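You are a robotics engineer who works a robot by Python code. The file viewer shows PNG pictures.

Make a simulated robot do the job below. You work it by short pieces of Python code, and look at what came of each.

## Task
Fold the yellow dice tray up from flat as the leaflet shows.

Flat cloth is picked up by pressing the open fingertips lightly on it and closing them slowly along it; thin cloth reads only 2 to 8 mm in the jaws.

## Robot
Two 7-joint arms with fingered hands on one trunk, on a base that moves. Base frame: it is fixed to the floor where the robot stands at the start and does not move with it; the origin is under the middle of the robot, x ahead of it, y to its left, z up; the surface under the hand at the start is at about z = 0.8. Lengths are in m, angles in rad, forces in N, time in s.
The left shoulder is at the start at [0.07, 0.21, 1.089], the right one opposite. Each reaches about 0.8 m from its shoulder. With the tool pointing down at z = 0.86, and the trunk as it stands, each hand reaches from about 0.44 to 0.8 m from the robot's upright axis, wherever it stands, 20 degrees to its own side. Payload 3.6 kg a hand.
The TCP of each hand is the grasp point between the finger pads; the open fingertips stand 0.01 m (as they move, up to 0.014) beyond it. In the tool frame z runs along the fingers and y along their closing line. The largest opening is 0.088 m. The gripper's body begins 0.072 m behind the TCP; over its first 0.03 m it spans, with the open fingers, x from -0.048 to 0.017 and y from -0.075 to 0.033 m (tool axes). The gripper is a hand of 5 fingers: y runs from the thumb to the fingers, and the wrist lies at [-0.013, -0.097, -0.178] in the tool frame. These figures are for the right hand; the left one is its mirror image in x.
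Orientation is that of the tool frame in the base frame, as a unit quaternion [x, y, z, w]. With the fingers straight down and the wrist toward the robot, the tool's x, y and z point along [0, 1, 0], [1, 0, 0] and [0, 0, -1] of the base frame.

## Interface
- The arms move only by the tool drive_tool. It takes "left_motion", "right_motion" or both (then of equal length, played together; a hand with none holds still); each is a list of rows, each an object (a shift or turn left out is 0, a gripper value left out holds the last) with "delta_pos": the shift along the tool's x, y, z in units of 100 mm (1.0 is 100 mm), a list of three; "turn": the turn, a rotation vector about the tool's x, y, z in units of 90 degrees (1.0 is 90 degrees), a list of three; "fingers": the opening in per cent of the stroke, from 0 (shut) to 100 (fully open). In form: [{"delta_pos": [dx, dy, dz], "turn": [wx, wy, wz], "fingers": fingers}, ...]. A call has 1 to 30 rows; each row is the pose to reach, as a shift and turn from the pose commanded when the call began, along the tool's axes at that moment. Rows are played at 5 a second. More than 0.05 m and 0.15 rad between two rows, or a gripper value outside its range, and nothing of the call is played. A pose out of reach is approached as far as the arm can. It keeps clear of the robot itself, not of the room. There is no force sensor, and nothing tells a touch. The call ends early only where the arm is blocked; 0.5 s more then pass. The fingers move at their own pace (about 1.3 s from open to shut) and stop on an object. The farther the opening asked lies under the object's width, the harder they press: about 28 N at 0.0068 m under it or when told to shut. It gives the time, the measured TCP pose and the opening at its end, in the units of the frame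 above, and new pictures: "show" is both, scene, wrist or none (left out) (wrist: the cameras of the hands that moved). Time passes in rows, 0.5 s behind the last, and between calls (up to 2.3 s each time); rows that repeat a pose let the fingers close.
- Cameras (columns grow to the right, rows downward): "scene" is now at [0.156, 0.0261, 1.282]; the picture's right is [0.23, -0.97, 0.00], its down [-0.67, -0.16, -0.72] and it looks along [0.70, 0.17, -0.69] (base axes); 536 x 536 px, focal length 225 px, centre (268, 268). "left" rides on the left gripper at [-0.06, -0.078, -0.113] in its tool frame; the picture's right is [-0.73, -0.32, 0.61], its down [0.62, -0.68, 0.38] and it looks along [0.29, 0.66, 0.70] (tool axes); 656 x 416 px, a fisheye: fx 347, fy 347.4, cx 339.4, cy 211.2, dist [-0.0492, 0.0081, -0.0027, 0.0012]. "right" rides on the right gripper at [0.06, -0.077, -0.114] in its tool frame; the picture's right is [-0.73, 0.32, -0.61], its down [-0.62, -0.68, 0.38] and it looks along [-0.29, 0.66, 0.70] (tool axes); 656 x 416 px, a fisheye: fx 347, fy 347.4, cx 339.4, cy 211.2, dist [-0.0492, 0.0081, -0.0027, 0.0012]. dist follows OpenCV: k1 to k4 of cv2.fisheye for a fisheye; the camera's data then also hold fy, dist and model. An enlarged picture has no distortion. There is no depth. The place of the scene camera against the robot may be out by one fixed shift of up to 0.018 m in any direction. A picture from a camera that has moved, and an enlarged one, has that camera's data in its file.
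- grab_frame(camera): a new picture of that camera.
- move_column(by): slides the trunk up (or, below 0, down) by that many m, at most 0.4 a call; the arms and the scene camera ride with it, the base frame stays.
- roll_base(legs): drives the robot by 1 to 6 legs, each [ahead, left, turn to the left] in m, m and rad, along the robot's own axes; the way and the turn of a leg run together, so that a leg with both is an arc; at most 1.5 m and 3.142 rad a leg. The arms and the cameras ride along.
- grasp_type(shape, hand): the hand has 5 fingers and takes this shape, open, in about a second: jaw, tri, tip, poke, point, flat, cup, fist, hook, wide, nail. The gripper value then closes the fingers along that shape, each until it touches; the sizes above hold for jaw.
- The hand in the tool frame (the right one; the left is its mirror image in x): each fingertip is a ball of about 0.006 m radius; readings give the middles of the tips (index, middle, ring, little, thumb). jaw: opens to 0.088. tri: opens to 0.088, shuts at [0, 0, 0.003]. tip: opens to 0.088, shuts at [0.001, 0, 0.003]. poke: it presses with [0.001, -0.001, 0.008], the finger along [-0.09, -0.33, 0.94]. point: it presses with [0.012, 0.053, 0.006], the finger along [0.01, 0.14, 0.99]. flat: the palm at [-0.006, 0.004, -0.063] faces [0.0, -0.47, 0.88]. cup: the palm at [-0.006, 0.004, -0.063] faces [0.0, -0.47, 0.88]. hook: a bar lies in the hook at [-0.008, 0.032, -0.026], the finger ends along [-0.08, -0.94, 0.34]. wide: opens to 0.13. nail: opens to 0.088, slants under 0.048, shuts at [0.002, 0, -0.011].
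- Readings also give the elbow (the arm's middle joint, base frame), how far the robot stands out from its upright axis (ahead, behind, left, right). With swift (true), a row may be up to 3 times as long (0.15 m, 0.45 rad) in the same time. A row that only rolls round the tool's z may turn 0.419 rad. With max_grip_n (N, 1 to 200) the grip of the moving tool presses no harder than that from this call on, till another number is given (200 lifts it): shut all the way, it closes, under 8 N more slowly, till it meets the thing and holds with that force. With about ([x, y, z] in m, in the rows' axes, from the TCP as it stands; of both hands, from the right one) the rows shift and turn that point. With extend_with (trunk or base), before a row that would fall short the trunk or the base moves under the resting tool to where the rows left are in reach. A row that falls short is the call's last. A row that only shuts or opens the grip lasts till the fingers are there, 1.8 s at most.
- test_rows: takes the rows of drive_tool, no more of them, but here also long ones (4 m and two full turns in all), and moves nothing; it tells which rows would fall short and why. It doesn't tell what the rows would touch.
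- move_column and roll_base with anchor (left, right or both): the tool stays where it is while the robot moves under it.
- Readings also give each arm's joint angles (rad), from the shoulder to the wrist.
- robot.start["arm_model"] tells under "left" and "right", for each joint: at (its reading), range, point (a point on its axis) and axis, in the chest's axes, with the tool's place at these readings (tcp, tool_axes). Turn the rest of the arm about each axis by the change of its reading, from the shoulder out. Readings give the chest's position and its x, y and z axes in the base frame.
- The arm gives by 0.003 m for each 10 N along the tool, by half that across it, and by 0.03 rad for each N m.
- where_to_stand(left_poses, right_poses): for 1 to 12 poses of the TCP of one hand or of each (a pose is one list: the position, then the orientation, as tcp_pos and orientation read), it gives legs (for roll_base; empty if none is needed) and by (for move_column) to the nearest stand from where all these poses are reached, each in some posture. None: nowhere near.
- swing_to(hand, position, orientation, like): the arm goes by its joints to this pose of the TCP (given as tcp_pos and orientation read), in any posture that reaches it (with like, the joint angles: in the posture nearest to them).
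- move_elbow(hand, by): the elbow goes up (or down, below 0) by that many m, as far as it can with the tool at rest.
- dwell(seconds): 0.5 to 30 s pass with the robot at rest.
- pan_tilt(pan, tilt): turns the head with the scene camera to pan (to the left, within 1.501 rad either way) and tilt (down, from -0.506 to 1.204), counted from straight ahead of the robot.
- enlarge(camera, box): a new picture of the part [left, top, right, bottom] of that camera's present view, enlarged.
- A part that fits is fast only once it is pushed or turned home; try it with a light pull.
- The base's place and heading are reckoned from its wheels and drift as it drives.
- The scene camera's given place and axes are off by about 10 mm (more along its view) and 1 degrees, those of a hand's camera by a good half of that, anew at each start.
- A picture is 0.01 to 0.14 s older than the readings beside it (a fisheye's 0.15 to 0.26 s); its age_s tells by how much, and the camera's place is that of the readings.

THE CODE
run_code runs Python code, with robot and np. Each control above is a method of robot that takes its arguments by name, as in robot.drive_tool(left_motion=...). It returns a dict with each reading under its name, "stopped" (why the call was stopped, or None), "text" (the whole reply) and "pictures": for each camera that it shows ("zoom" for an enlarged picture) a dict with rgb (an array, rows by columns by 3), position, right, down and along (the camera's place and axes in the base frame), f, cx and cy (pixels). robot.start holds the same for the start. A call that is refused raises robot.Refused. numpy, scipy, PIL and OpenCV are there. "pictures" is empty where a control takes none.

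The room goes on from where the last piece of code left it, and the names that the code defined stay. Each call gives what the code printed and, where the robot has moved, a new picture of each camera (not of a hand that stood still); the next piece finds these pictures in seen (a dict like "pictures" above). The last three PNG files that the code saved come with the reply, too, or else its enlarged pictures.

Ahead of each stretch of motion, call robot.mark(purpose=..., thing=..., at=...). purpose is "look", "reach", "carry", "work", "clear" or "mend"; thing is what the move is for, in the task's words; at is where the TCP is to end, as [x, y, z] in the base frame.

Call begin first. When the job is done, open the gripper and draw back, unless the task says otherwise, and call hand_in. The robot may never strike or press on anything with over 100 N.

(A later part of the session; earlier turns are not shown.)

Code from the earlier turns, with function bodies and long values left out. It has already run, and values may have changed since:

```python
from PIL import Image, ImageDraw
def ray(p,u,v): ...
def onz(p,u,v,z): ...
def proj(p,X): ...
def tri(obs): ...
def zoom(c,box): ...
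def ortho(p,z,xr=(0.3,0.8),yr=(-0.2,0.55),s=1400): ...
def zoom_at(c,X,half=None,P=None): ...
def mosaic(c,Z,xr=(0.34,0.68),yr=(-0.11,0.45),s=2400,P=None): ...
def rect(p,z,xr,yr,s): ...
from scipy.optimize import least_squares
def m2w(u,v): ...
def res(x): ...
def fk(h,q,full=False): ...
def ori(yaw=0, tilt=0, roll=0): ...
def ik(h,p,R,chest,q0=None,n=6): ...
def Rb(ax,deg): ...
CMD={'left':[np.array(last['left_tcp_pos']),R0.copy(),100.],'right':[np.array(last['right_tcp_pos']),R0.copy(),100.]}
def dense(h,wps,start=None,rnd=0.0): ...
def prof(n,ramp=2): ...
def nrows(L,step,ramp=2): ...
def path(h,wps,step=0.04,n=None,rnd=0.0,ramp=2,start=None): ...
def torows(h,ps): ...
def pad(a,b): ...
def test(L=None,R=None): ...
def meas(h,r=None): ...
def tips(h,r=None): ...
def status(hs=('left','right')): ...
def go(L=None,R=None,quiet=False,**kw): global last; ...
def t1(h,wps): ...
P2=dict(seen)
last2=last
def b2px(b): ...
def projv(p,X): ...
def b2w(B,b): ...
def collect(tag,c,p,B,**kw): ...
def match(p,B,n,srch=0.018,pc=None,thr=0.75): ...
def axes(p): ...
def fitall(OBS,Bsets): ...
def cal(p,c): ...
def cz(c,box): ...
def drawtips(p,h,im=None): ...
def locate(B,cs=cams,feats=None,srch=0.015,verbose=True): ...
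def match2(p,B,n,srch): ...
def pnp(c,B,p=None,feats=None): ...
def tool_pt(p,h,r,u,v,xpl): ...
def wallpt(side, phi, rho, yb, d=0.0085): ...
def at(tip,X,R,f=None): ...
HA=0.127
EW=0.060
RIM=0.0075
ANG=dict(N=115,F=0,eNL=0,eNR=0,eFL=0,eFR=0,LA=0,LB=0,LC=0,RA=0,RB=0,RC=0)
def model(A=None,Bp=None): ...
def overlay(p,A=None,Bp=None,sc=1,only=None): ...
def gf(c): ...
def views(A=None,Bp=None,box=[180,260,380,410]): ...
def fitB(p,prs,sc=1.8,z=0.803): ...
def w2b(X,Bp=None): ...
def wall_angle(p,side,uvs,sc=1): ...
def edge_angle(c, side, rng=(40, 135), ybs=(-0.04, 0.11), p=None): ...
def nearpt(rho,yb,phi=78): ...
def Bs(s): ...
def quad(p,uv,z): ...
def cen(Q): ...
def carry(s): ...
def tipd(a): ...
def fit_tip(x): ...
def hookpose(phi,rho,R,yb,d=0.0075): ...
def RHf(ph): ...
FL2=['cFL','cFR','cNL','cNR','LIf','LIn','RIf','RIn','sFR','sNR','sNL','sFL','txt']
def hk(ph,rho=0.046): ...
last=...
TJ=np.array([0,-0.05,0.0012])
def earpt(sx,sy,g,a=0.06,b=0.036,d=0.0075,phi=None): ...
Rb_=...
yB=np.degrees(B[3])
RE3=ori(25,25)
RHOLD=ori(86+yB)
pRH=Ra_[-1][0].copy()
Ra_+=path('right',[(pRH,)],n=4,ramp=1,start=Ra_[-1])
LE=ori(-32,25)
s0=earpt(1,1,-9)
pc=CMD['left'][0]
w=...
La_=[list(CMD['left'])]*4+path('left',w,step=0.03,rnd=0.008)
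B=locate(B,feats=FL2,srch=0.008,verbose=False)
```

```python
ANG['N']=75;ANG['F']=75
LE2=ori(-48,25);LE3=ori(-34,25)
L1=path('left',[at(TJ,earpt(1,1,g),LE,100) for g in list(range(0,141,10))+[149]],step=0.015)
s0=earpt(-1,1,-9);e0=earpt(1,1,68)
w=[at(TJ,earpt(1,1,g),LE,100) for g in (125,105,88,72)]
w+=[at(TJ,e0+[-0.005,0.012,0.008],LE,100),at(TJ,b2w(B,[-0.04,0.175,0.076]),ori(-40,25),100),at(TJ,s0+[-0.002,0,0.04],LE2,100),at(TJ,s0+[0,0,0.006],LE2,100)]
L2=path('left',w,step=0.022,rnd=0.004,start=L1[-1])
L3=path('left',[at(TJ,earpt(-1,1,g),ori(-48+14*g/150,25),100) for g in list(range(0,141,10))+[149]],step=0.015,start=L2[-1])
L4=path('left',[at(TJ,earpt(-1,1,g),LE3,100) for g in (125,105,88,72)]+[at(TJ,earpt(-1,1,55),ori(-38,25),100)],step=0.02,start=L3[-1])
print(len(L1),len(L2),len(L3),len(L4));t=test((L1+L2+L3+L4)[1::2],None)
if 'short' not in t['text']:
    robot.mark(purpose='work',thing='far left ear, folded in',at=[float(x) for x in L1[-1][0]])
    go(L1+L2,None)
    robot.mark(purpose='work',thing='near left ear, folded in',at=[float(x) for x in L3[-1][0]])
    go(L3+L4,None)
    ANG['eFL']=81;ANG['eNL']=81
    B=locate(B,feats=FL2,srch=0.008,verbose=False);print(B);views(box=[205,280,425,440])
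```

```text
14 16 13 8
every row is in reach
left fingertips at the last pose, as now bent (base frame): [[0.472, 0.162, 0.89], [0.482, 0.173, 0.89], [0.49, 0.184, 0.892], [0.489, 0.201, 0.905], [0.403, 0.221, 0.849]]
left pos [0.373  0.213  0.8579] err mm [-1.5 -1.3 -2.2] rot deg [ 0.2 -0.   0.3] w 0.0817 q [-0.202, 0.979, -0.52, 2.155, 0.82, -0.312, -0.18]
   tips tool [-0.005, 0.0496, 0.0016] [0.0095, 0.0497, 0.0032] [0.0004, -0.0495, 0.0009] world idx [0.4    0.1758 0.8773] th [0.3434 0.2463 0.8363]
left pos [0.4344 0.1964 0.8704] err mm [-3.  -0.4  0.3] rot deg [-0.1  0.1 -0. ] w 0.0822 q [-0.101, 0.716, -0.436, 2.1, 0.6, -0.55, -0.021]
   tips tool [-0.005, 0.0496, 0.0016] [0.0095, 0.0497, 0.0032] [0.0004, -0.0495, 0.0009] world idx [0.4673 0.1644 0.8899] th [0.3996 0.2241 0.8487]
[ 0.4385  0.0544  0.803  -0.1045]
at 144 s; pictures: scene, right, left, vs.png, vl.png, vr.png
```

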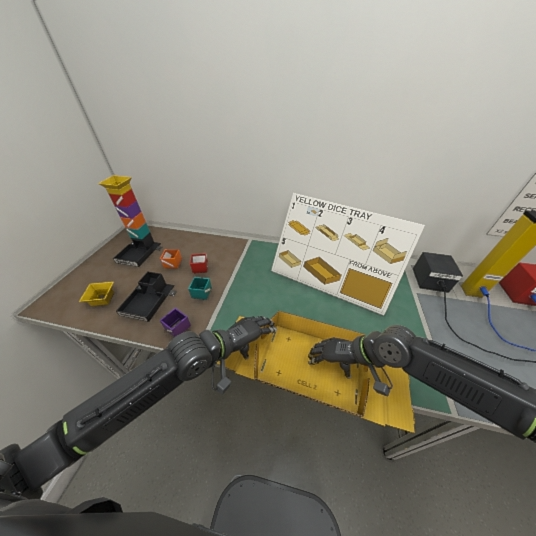

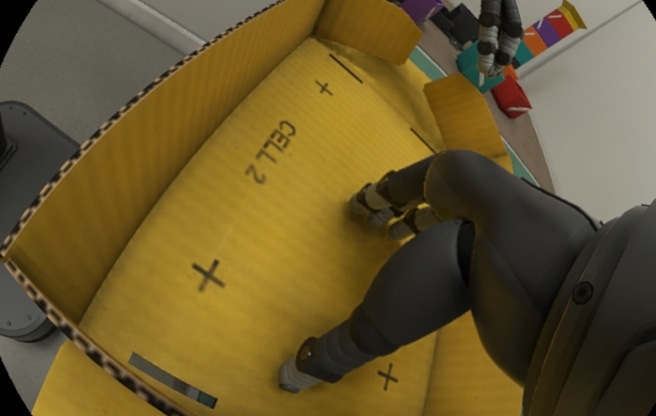

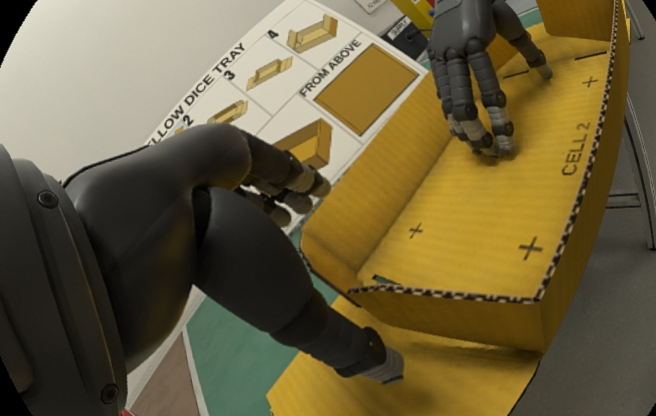

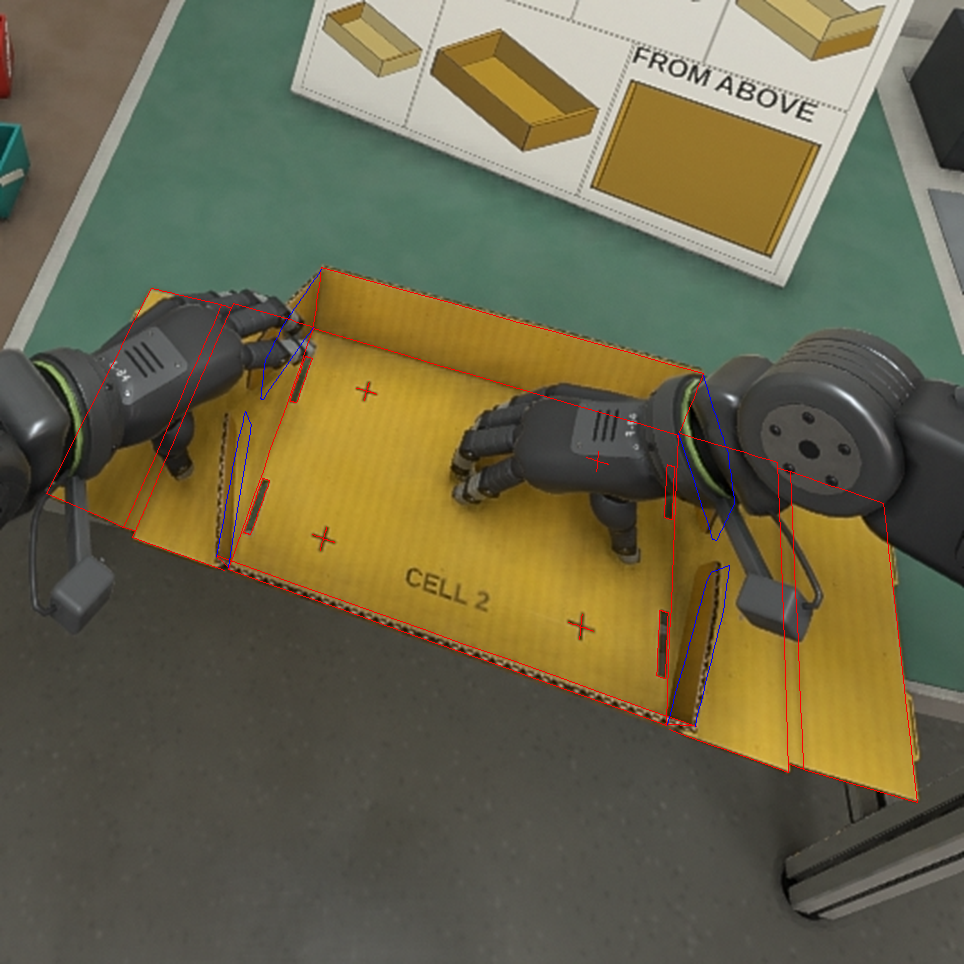

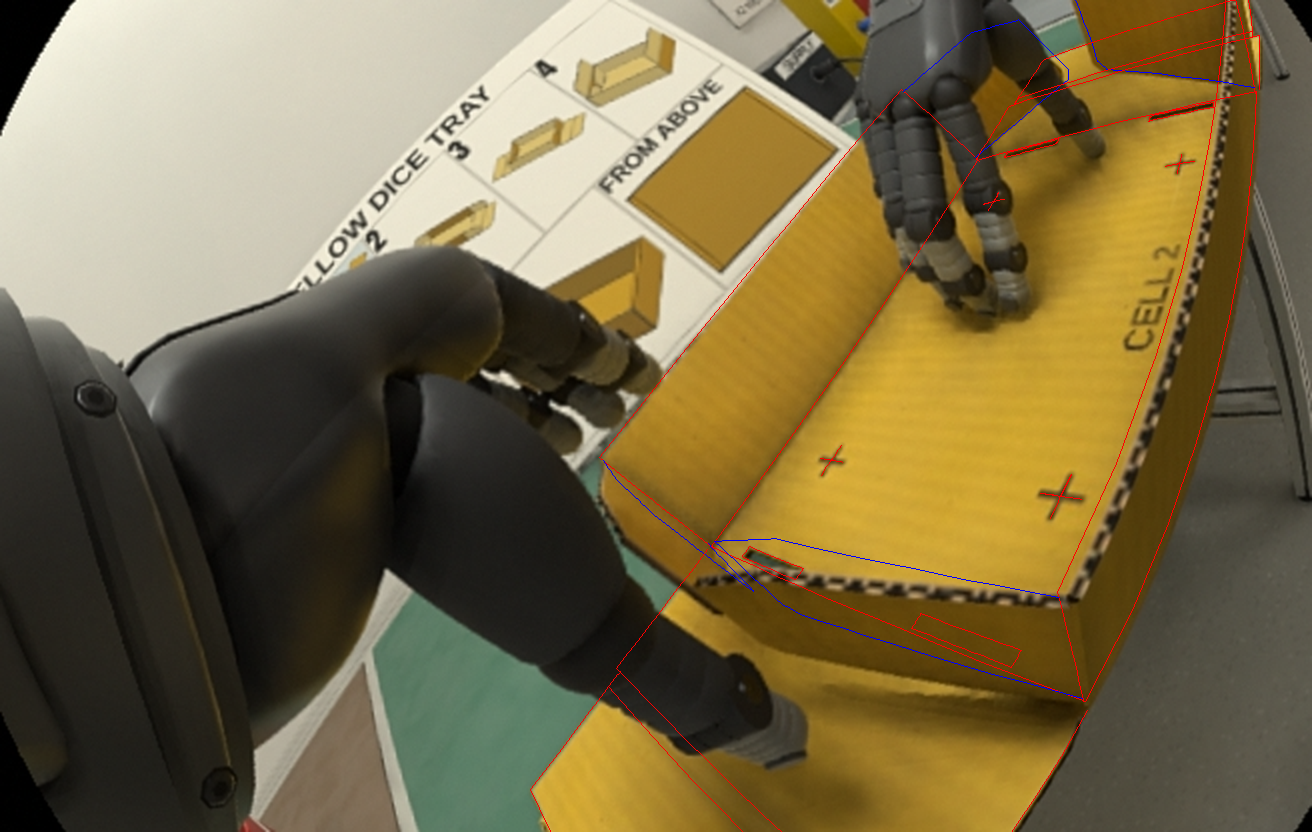

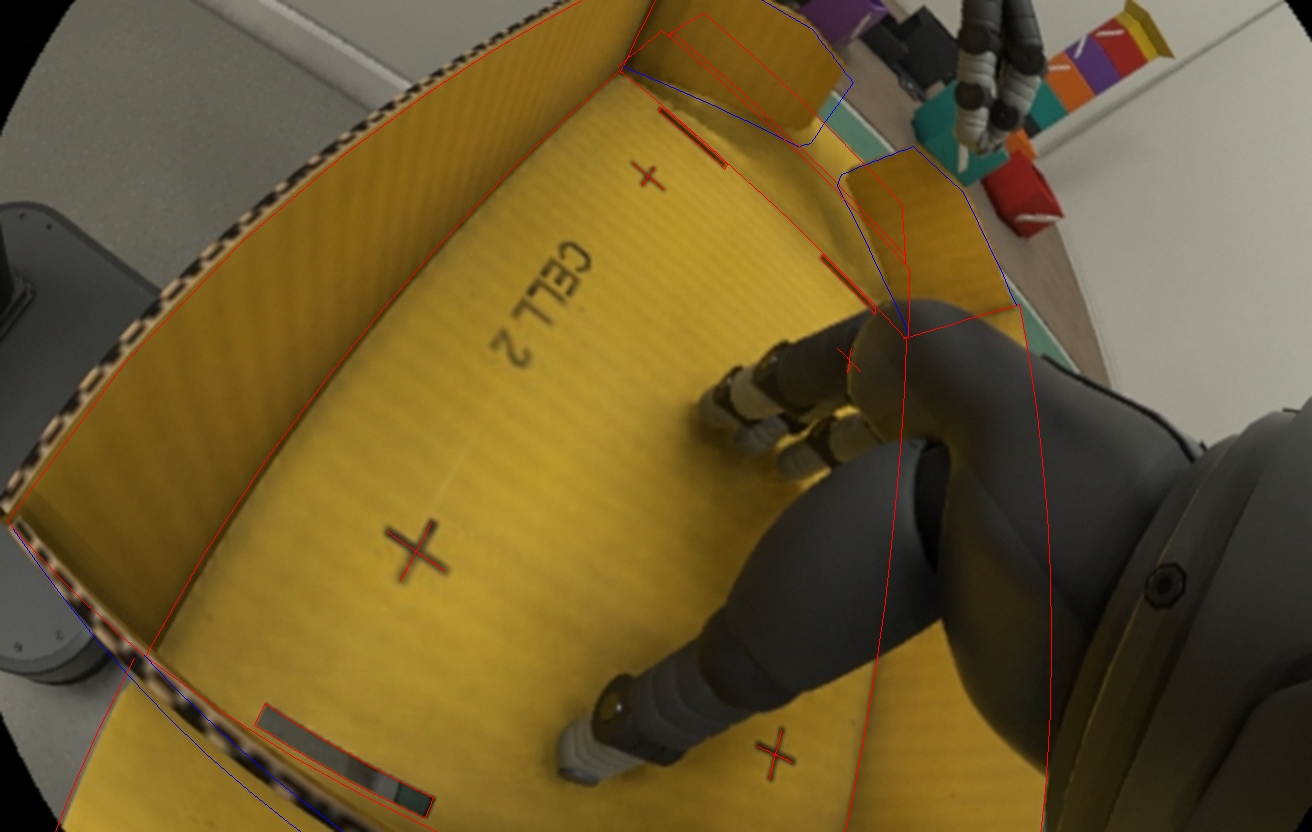

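```python
ANG['eNL']=74;ANG['eFL']=77
pl2=cal(P2['left'],'left')
print('thumb IP at 55%',tool_pt(pl2,'left',last2,366.5,320,-0.0075),last2['left_fingertips'][4])
pe_s=cz('scene',[195,330,275,410])
im=overlay(pe_s,sc=1.8);d=ImageDraw.Draw(im)
for x,z,col in ((0.386,0.80,'cyan'),(0.391,0.80,'white')):
    u,v=projv(pe_s,np.array([[x,0.45,z],[x,0.1,z]]));d.line([(a*1.8,b*1.8) for a,b in zip(u,v)],fill=col)
im.save('a.png')
print(b2w(B,np.array([[-0.088,0.177,0],[-0.0838,0.2,0],[-0.0808,0.249,0],[-0.0808,-0.249,0]])))
```

```text
thumb IP at 55% [-0.0075 -0.037  -0.0136] [-0.0001, -0.0312, 0.0031]
[[ 0.3694  0.2396  0.803 ]
 [ 0.376   0.262   0.803 ]
 [ 0.3841  0.3104  0.803 ]
 [ 0.3322 -0.1848  0.803 ]]
at 144 s; pictures: a.png
```

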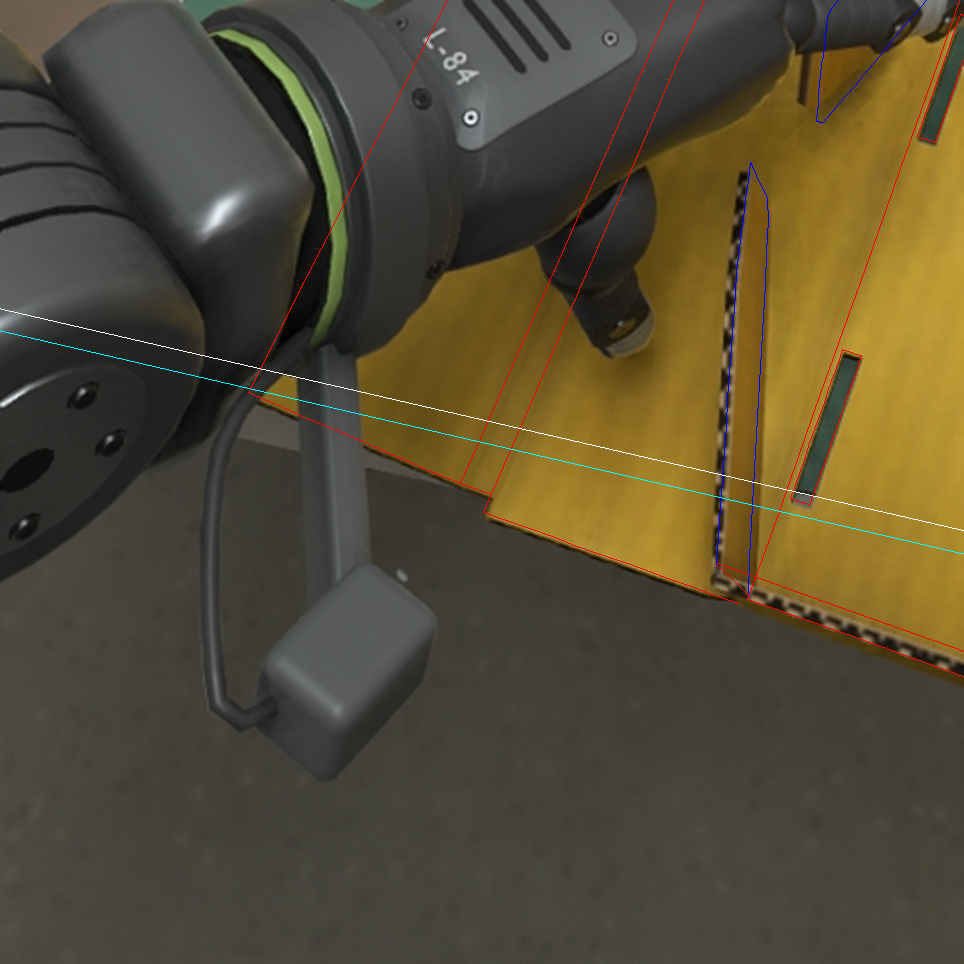

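```python
T55=np.array([0,-0.031,0.003])
def flap2(A,PH,l,d=0.008):
    a=np.radians(A);b=np.radians(A+PH/2);c=np.radians(A+PH)
    P=EW*np.array([np.cos(a),np.sin(a)])+RIM*np.array([np.cos(b),np.sin(b)])+l*np.array([np.cos(c),np.sin(c)])
    return P+d*np.array([np.sin(c),-np.cos(c)])
def ep(sy,o,xb): return b2w(B,[xb,sy*(HA+o[0]),-0.0015+o[1]])
def wall2(A,rho,d=0.008):
    a=np.radians(A);return rho*np.array([np.cos(a),np.sin(a)])+d*np.array([np.sin(a),-np.cos(a)])
CMD['left'][0]=CMD['left'][0]+[-0.002,-0.0005,-0.0008]
yB=np.degrees(B[3])
Ra0=ori(-7,35)
w1=[at(T55,[0.362,0.24,0.835],ori(-20,31),65),at(T55,[0.352,0.241,0.81],Ra0,55),at(T55,[0.353,0.241,0.792],Ra0,55)]
w2=[at(T55,[0.376,0.239,0.793],Ra0,55),at(T55,[0.379,0.239,0.809],Ra0,55),at(T55,b2w(B,[-0.071,0.203,0.016]),ori(-18,35),55),
    at(T55,ep(1,flap2(15,8,0.044),-0.068),ori(-42,35),55),at(T55,ep(1,flap2(22,16,0.043),-0.056),ori(-62,35),55)]
w3=[at(T55,ep(1,flap2(A,PH,l),xb),ori(yw,35),55) for A,PH,l,xb,yw in ((35,30,.038,-0.04,-74),(50,42,.033,-0.03,-78),(65,50,.028,-0.025,-78),(78,54,.023,-0.025,-78),(88,57,.02,-0.025,-78))]
L1=path('left',w1,step=0.025,rnd=0.005);L2=path('left',w2,step=0.016,rnd=0.002,start=L1[-1]);L3=path('left',w3,step=0.012,rnd=0.005,start=L2[-1])
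print(len(L1),len(L2),len(L3));t=test((L1+L2+L3)[1::2],None)
print(np.array([p+R@T55 for p,R,f in L1+L2]).round(3))
```

```text
11 25 16
every row is in reach
left fingertips at the last pose, as now bent (base frame): [[0.435, 0.106, 0.934], [0.449, 0.108, 0.934], [0.463, 0.111, 0.936], [0.473, 0.127, 0.948], [0.423, 0.187, 0.878]]
[[0.411 0.215 0.852]
 [0.403 0.219 0.85 ]
 [0.392 0.224 0.846]
 [0.381 0.23  0.842]
 [0.37  0.236 0.838]
 [0.361 0.24  0.833]
 [0.358 0.24  0.826]
 [0.355 0.241 0.819]
 [0.353 0.241 0.811]
 [0.353 0.241 0.8  ]
 [0.353 0.241 0.792]
 [0.358 0.241 0.792]
 [0.368 0.24  0.793]
 [0.377 0.239 0.801]
 [0.38  0.242 0.81 ]
 [0.382 0.248 0.813]
 [0.385 0.254 0.815]
 [0.387 0.26  0.817]
 [0.389 0.265 0.819]
 [0.39  0.269 0.821]
 [0.39  0.272 0.822]
 [0.391 0.276 0.823]
 [0.392 0.28  0.824]
 [0.392 0.283 0.825]
 [0.393 0.287 0.826]
 [0.394 0.29  0.827]
 [0.395 0.294 0.829]
 [0.396 0.295 0.83 ]
 [0.397 0.294 0.833]
 [0.399 0.293 0.835]
 [0.4   0.292 0.838]
 [0.402 0.291 0.84 ]
 [0.403 0.29  0.843]
 [0.405 0.288 0.845]
 [0.406 0.287 0.847]
 [0.407 0.287 0.848]]
at 144 s; pictures: scene
```

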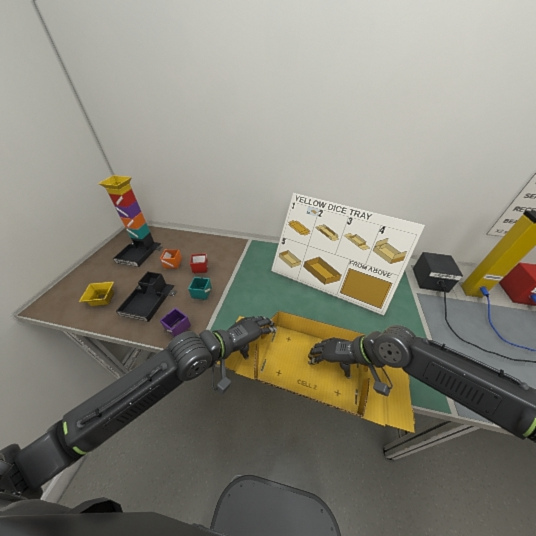

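```python
w1=[at(T55,[0.365,0.243,0.842],ori(-12,31),65),at(T55,[0.352,0.242,0.812],Ra0,55),at(T55,[0.353,0.242,0.7915],Ra0,55)]
L1=path('left',w1,step=0.025,rnd=0.005)
L2a=path('left',[at(T55,[0.376,0.24,0.7925],Ra0,55),at(T55,[0.379,0.24,0.809],Ra0,55)],step=0.008,ramp=1,rnd=0.002,start=L1[-1])
Rp=path('right',[(CMD['right'][0]+[0,0,-0.003],)],n=3,ramp=1)
robot.mark(purpose='reach',thing='left end wall, from under its overhang',at=[float(x) for x in L2a[-1][0]])
go(L1+L2a,Rp)
ANG['LA']=19;views(box=[195,290,375,430])
```

```text
left pos [0.4025 0.2382 0.8294] err mm [0.  1.1 0.2] rot deg [-0.  0.  0.] w 0.0506 q [-0.543, 0.113, -0.099, 2.075, -0.031, -0.269, 0.08]
   tips tool [-0.0054, 0.0305, 0.0028] [0.0089, 0.0297, 0.0045] [-0.0001, -0.0336, 0.0029] world idx [0.4282 0.2296 0.8446] th [0.3768 0.2412 0.8078]
right pos [0.4354 0.0069 0.8123] err mm [3.4 1.9 9.8] rot deg [ 1.5 -0.8 -0.6] w 0.0828 q [0.798, 0.7, -1.354, 1.688, 1.312, -0.745, -0.592]
   tips tool [0.0046, 0.0495, 0.0019] [-0.0103, 0.0514, 0.0035] [-0.0009, -0.0497, 0.0018] world idx [0.4397 0.0565 0.8118] th [ 0.4275 -0.0421  0.8091]
at 148 s; pictures: scene, right, left, vs.png, vl.png, vr.png
```

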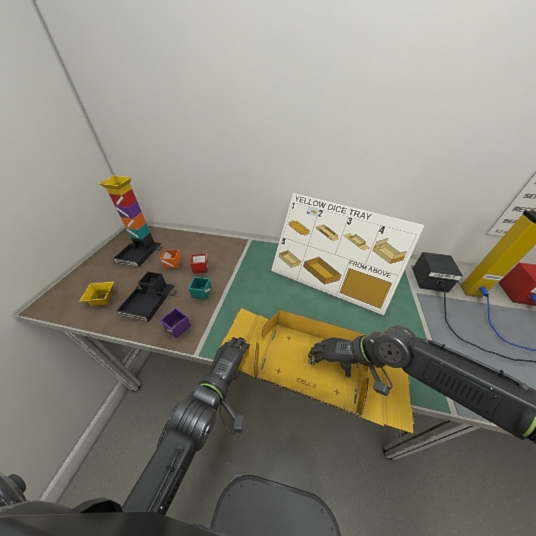

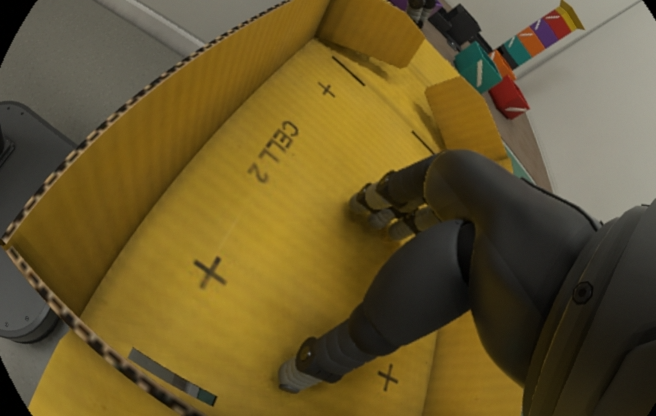

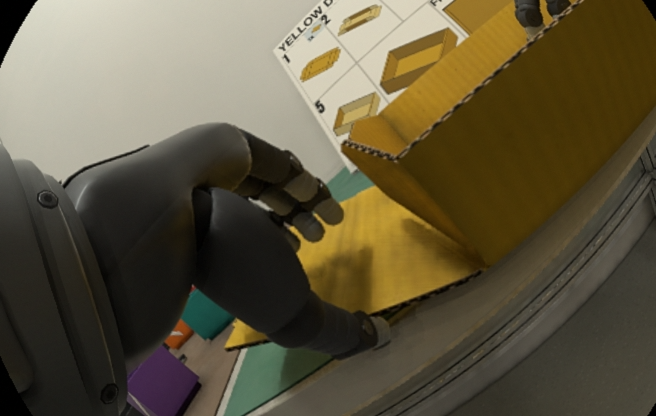

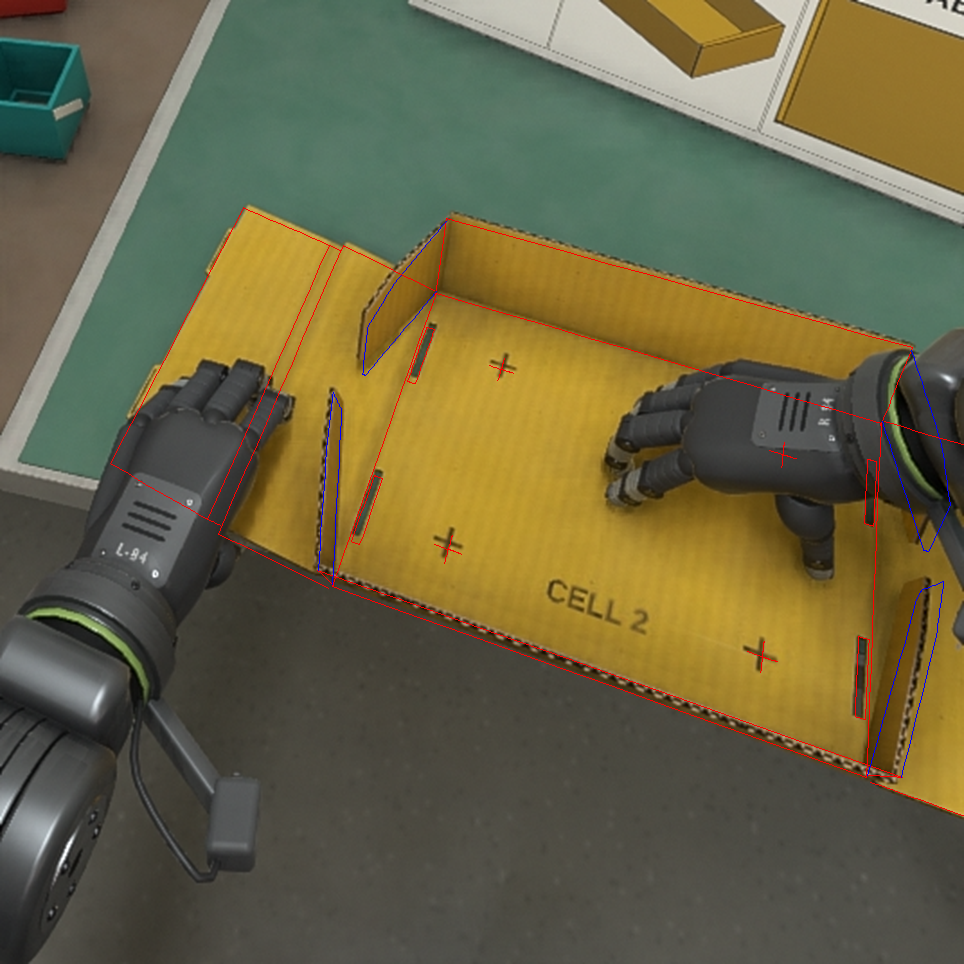

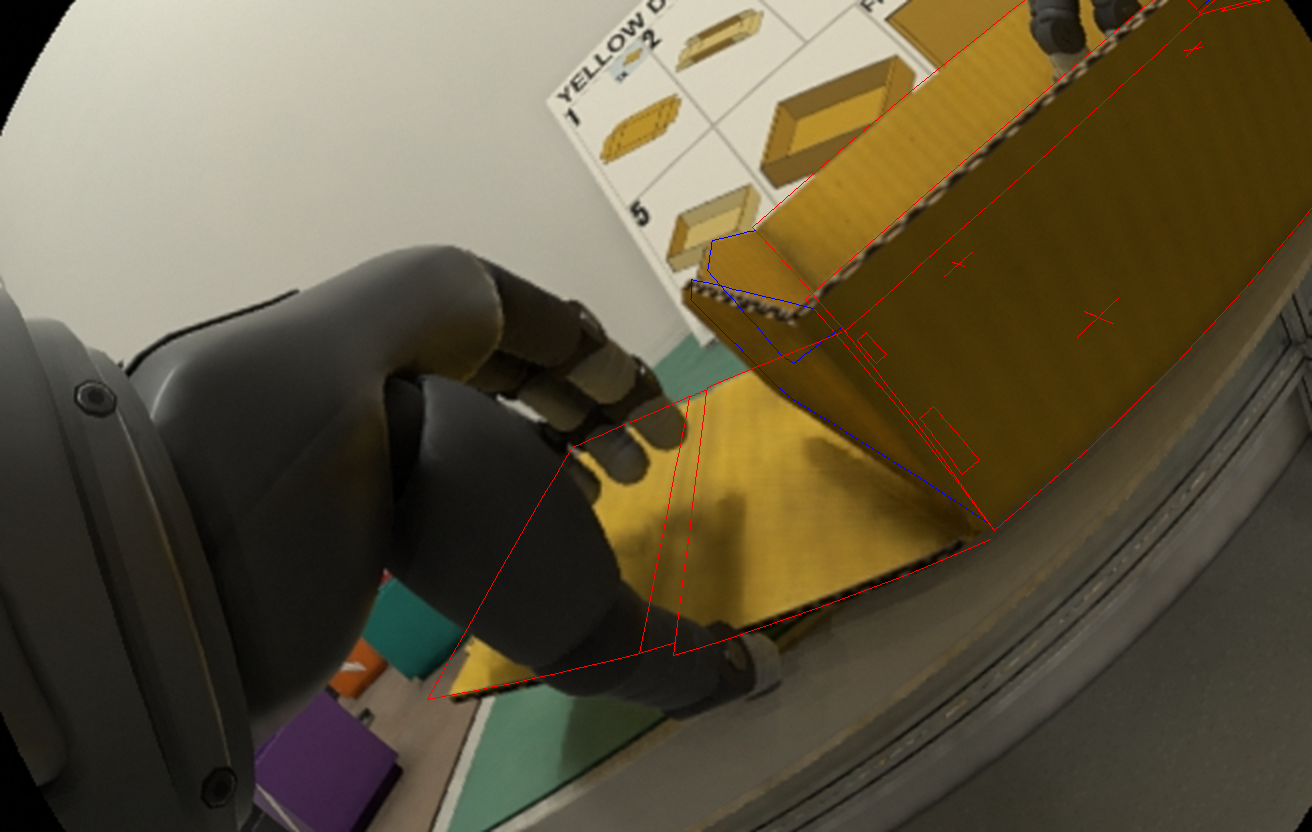

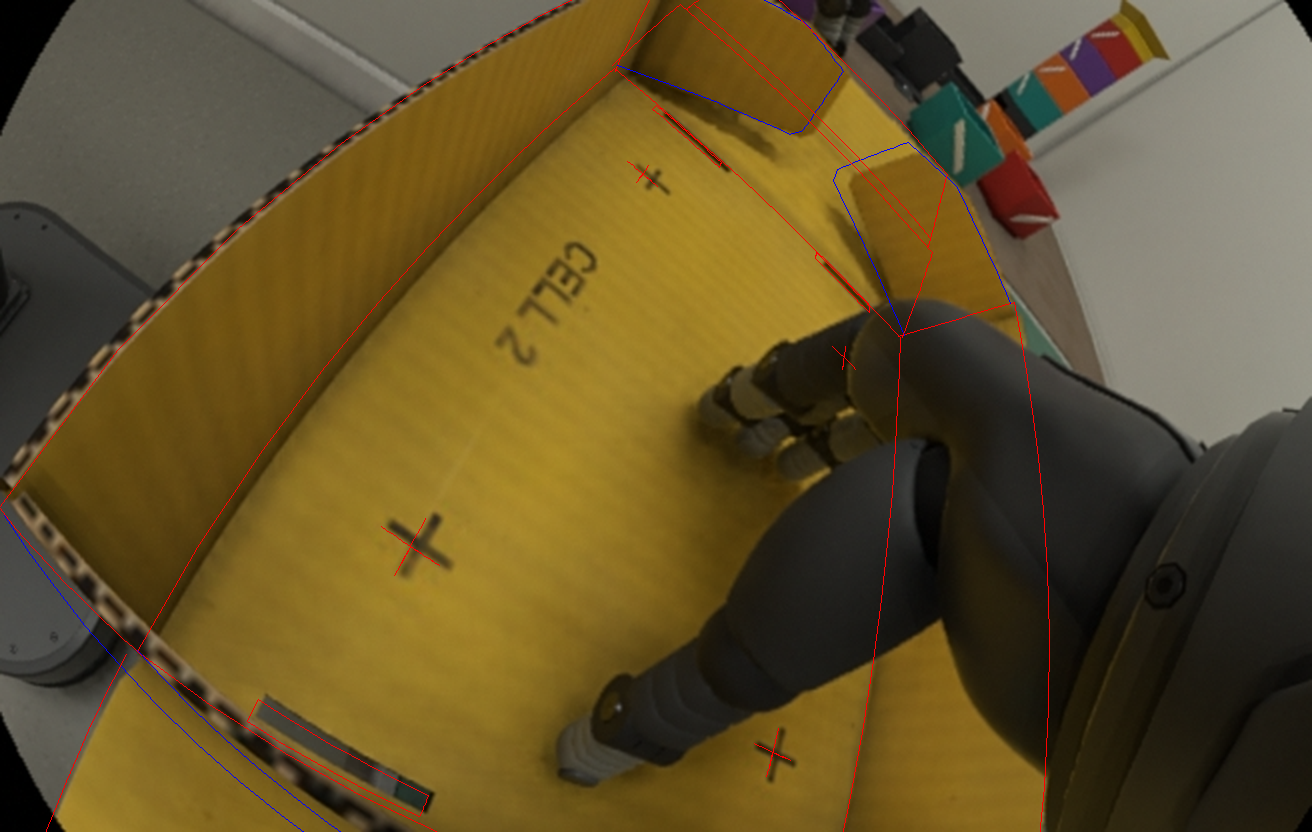

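```python
B=locate(B,feats=FL2,srch=0.008,verbose=False);print(B)
w2=[at(T55,b2w(B,[-0.072,0.203,0.015]),ori(-18,35),55),
    at(T55,ep(1,flap2(15,8,0.043),-0.068),ori(-42,35),55),at(T55,ep(1,flap2(22,16,0.042),-0.056),ori(-62,35),55)]
w3=[at(T55,ep(1,flap2(A,PH,l),xb),ori(yw,35),55) for A,PH,l,xb,yw in ((35,30,.038,-0.04,-74),(50,42,.033,-0.03,-78),(65,50,.028,-0.025,-78),(78,54,.023,-0.025,-78),(88,57,.02,-0.025,-78))]
L2=path('left',w2+w3[:2],step=0.024,rnd=0.002)
t=test(L2,None);print(len(L2))
if 'short' not in t['text']:
    robot.mark(purpose='work',thing='left end wall, folded up',at=[float(x) for x in w3[-1][0]])
    go(L2,None)
    ANG.update(LA=50,LB=21,LC=21);views(box=[195,290,375,430])
```

```text
[ 0.441   0.0551  0.803  -0.1228]
every row is in reach
left fingertips at the last pose, as now bent (base frame): [[0.439, 0.183, 0.924], [0.453, 0.185, 0.923], [0.467, 0.189, 0.926], [0.478, 0.197, 0.936], [0.434, 0.235, 0.888]]
20
left pos [0.4394 0.2113 0.9105] err mm [1.8 2.2 2.4] rot deg [ 0.1  0.1 -0.1] w 0.048 q [0.937, 1.1, -1.534, 1.735, -0.284, 0.604, 1.208]
   tips tool [-0.0054, 0.0305, 0.0028] [0.0089, 0.0297, 0.0045] [0.0005, -0.0322, 0.0029] world idx [0.4396 0.1841 0.9256] th [0.4348 0.2356 0.8897]
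at 154 s; pictures: scene, right, left, vs.png, vl.png, vr.png
```

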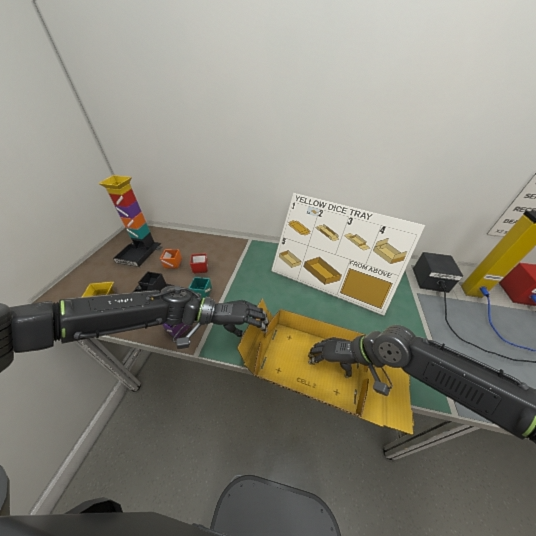

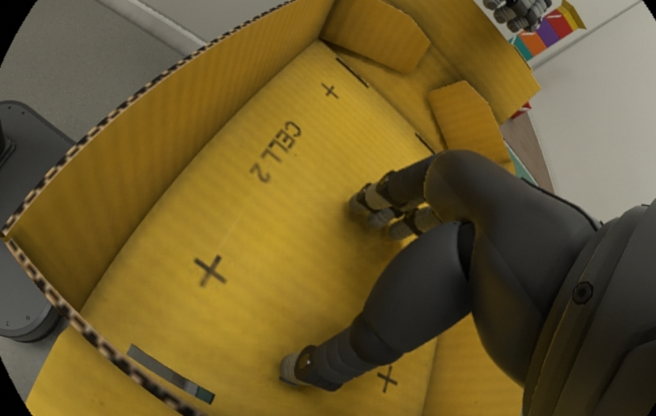

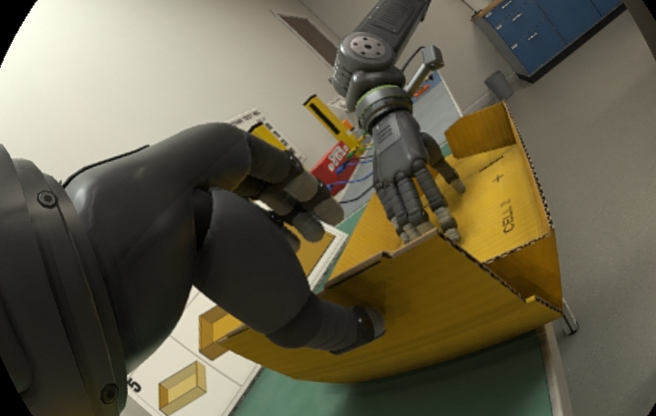

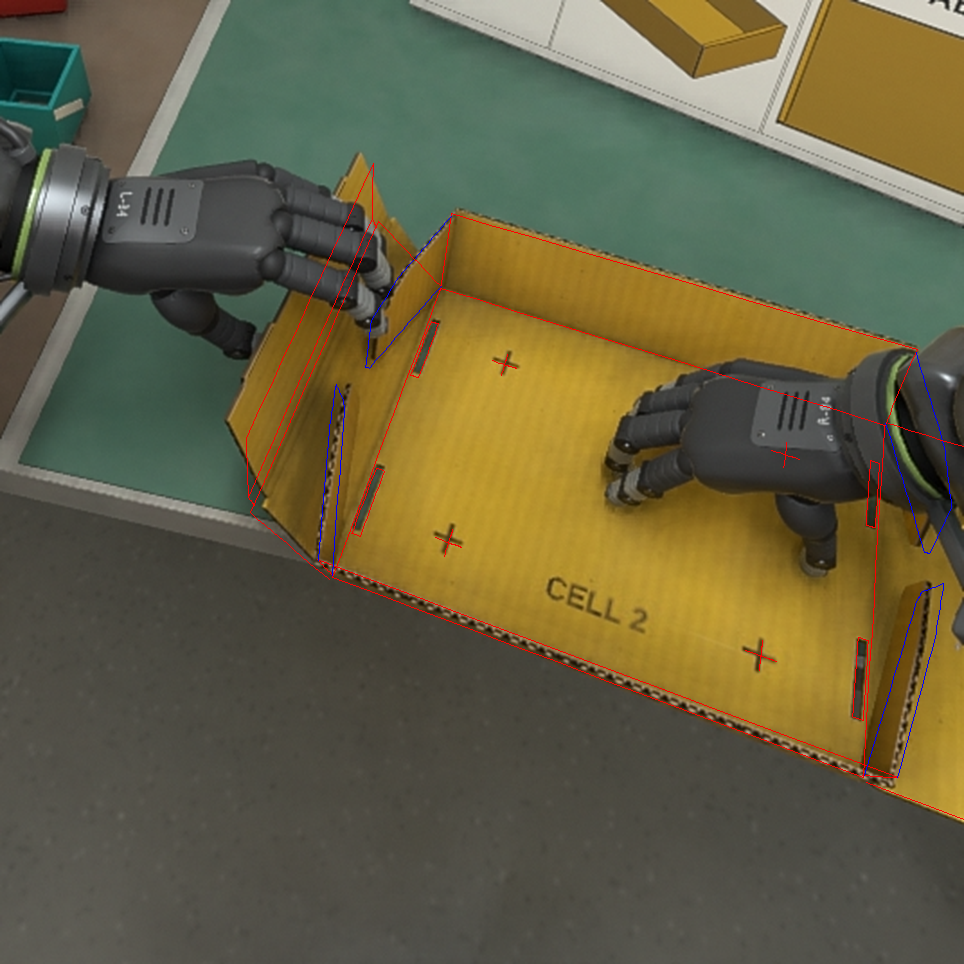

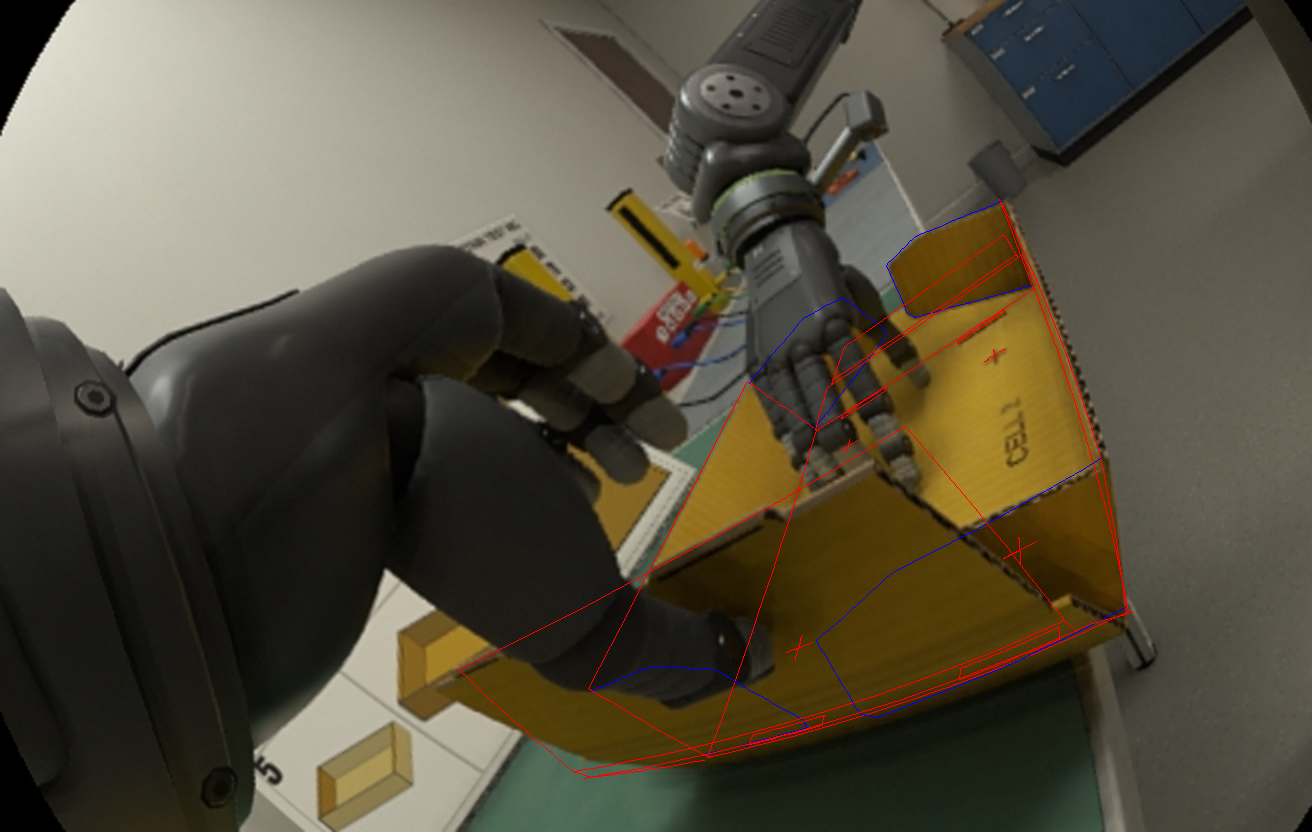

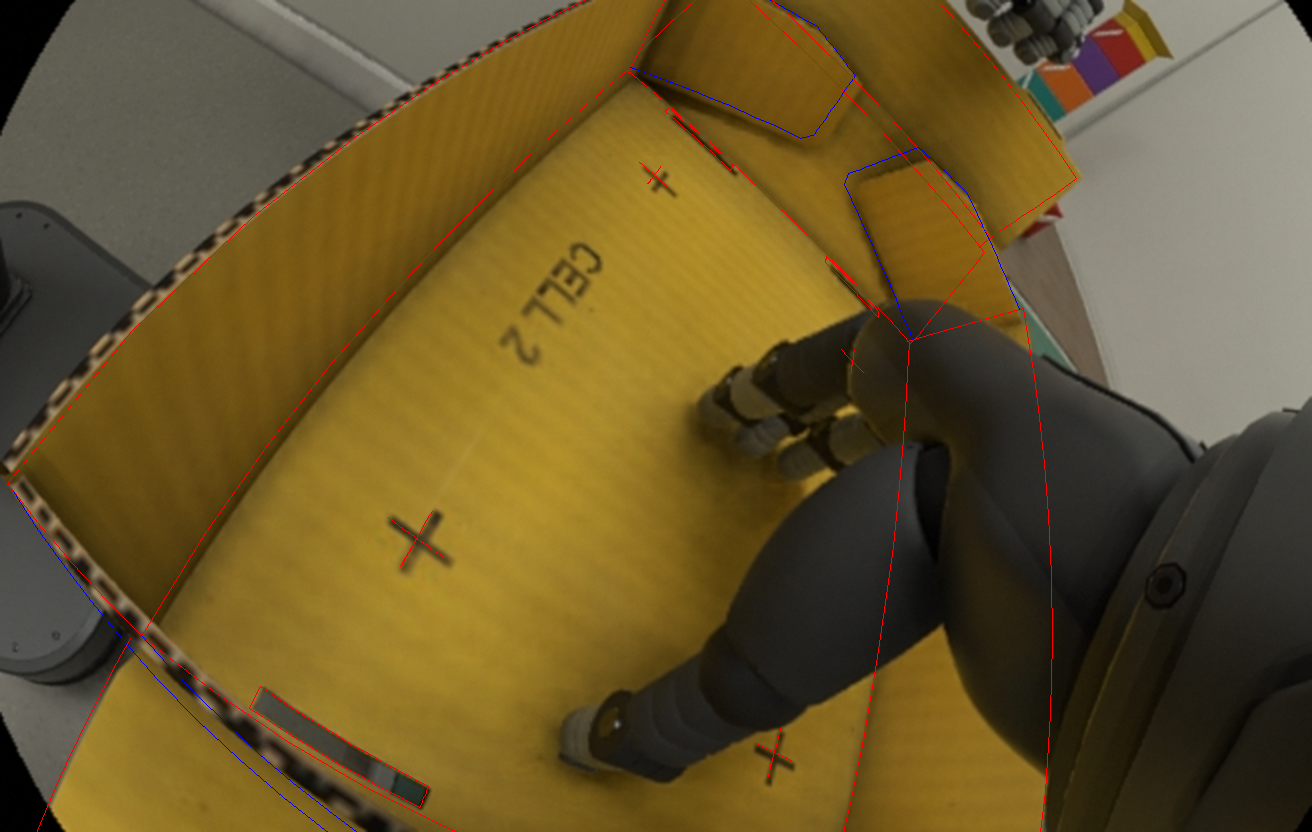

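```python
ps=cz('scene',[195,290,375,430]);pl=gf('left');pr=gf('right')
def fitflap(k,obs,x0=(55,15,15)):
    def f(x):
        m=model({k+'A':x[0],k+'B':x[1],k+'C':x[2]});r=[(x[1]-x[2])/8]
        for p,sc,nm,i,uv in obs: r+=list(proj(p,m[k+nm][i])-(np.array(uv)+.5)/sc+.5)
        return np.array(r)
    s=least_squares(f,x0,loss='soft_l1');print(s.x.round(1),s.fun.round(1));ANG.update({k+'A':s.x[0],k+'B':s.x[1],k+'C':s.x[2]});return s.x
fitflap('L',[(ps,1.8,'C',2,(362,153)),(ps,1.8,'C',1,(231,423)),(ps,1.8,'A',2,(395,218)),(ps,1.8,'A',1,(265,497)),(pl,2,'C',1,(880,461)),(pl,2,'A',1,(1072,596)),(pr,2,'C',2,(1081,176))])
status(['right']);print(last['right_fingertips'])
print(w2b(tips('left')[4]))
```

```text
[58.4  9.   8.6] [  0.   -2.3   1.1  -1.9   2.7  -2.7   0.8  -1.    9.1   5.1 -11.    4.7  -6.   -0.9  -4.6]
right pos [0.4362 0.0084 0.812 ] err mm [4.2 3.4 9.5] rot deg [ 1.3 -0.6 -0.5] w 0.0798 q [0.799, 0.7, -1.354, 1.691, 1.309, -0.749, -0.588]
   tips tool [0.0046, 0.0495, 0.0019] [-0.0098, 0.0486, 0.0027] [-0.0009, -0.0472, 0.0013] world idx [0.4404 0.058  0.8113] th [ 0.4288 -0.0382  0.8095]
[[0.0046, 0.0495, 0.0019], [-0.0098, 0.0486, 0.0027], [-0.0228, 0.0499, 0.0007], [-0.0366, 0.0489, -0.018], [-0.0009, -0.0472, 0.0013]]
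[-0.0284  0.1784  0.0867]
at 156 s; pictures: 334_zoom.png
```

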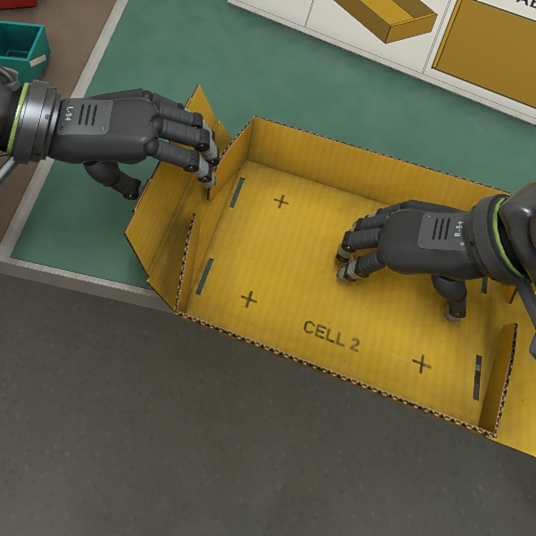

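```python
w3=[at(T55,ep(1,flap2(A,PH,l),-0.025),ori(-78,35),55) for A,PH,l in ((68,22,.034),(78,26,.035),(87,32,.036),(89,45,.037),(89,60,.038))]
L3=path('left',w3,step=0.01,rnd=0.003)
t=test(L3,None);print(len(L3))
if 'short' not in t['text']:
    go(L3,None)
    B=locate(B,feats=FL2,srch=0.008,verbose=False);print(B)
    ANG.update(LA=88,LB=30,LC=30,eNL=88,eFL=88);views(box=[195,290,375,430])
```

```text
every row is in reach
left fingertips at the last pose, as now bent (base frame): [[0.435, 0.104, 0.931], [0.449, 0.106, 0.93], [0.462, 0.11, 0.933], [0.474, 0.118, 0.942], [0.429, 0.155, 0.897]]
11
left pos [0.4353 0.1334 0.9191] err mm [2.4 3.2 4.4] rot deg [0.2 0.  0.2] w 0.0487 q [1.004, 0.963, -1.607, 1.834, -0.36, 0.372, 1.323]
   tips tool [-0.0054, 0.0305, 0.0028] [0.0089, 0.0297, 0.0045] [0.0009, -0.032, 0.0032] world idx [0.4356 0.1062 0.9342] th [0.431  0.1575 0.8982]
[ 0.4424  0.0547  0.803  -0.1381]
at 162 s; pictures: scene, left, vs.png, vl.png, vr.png
```

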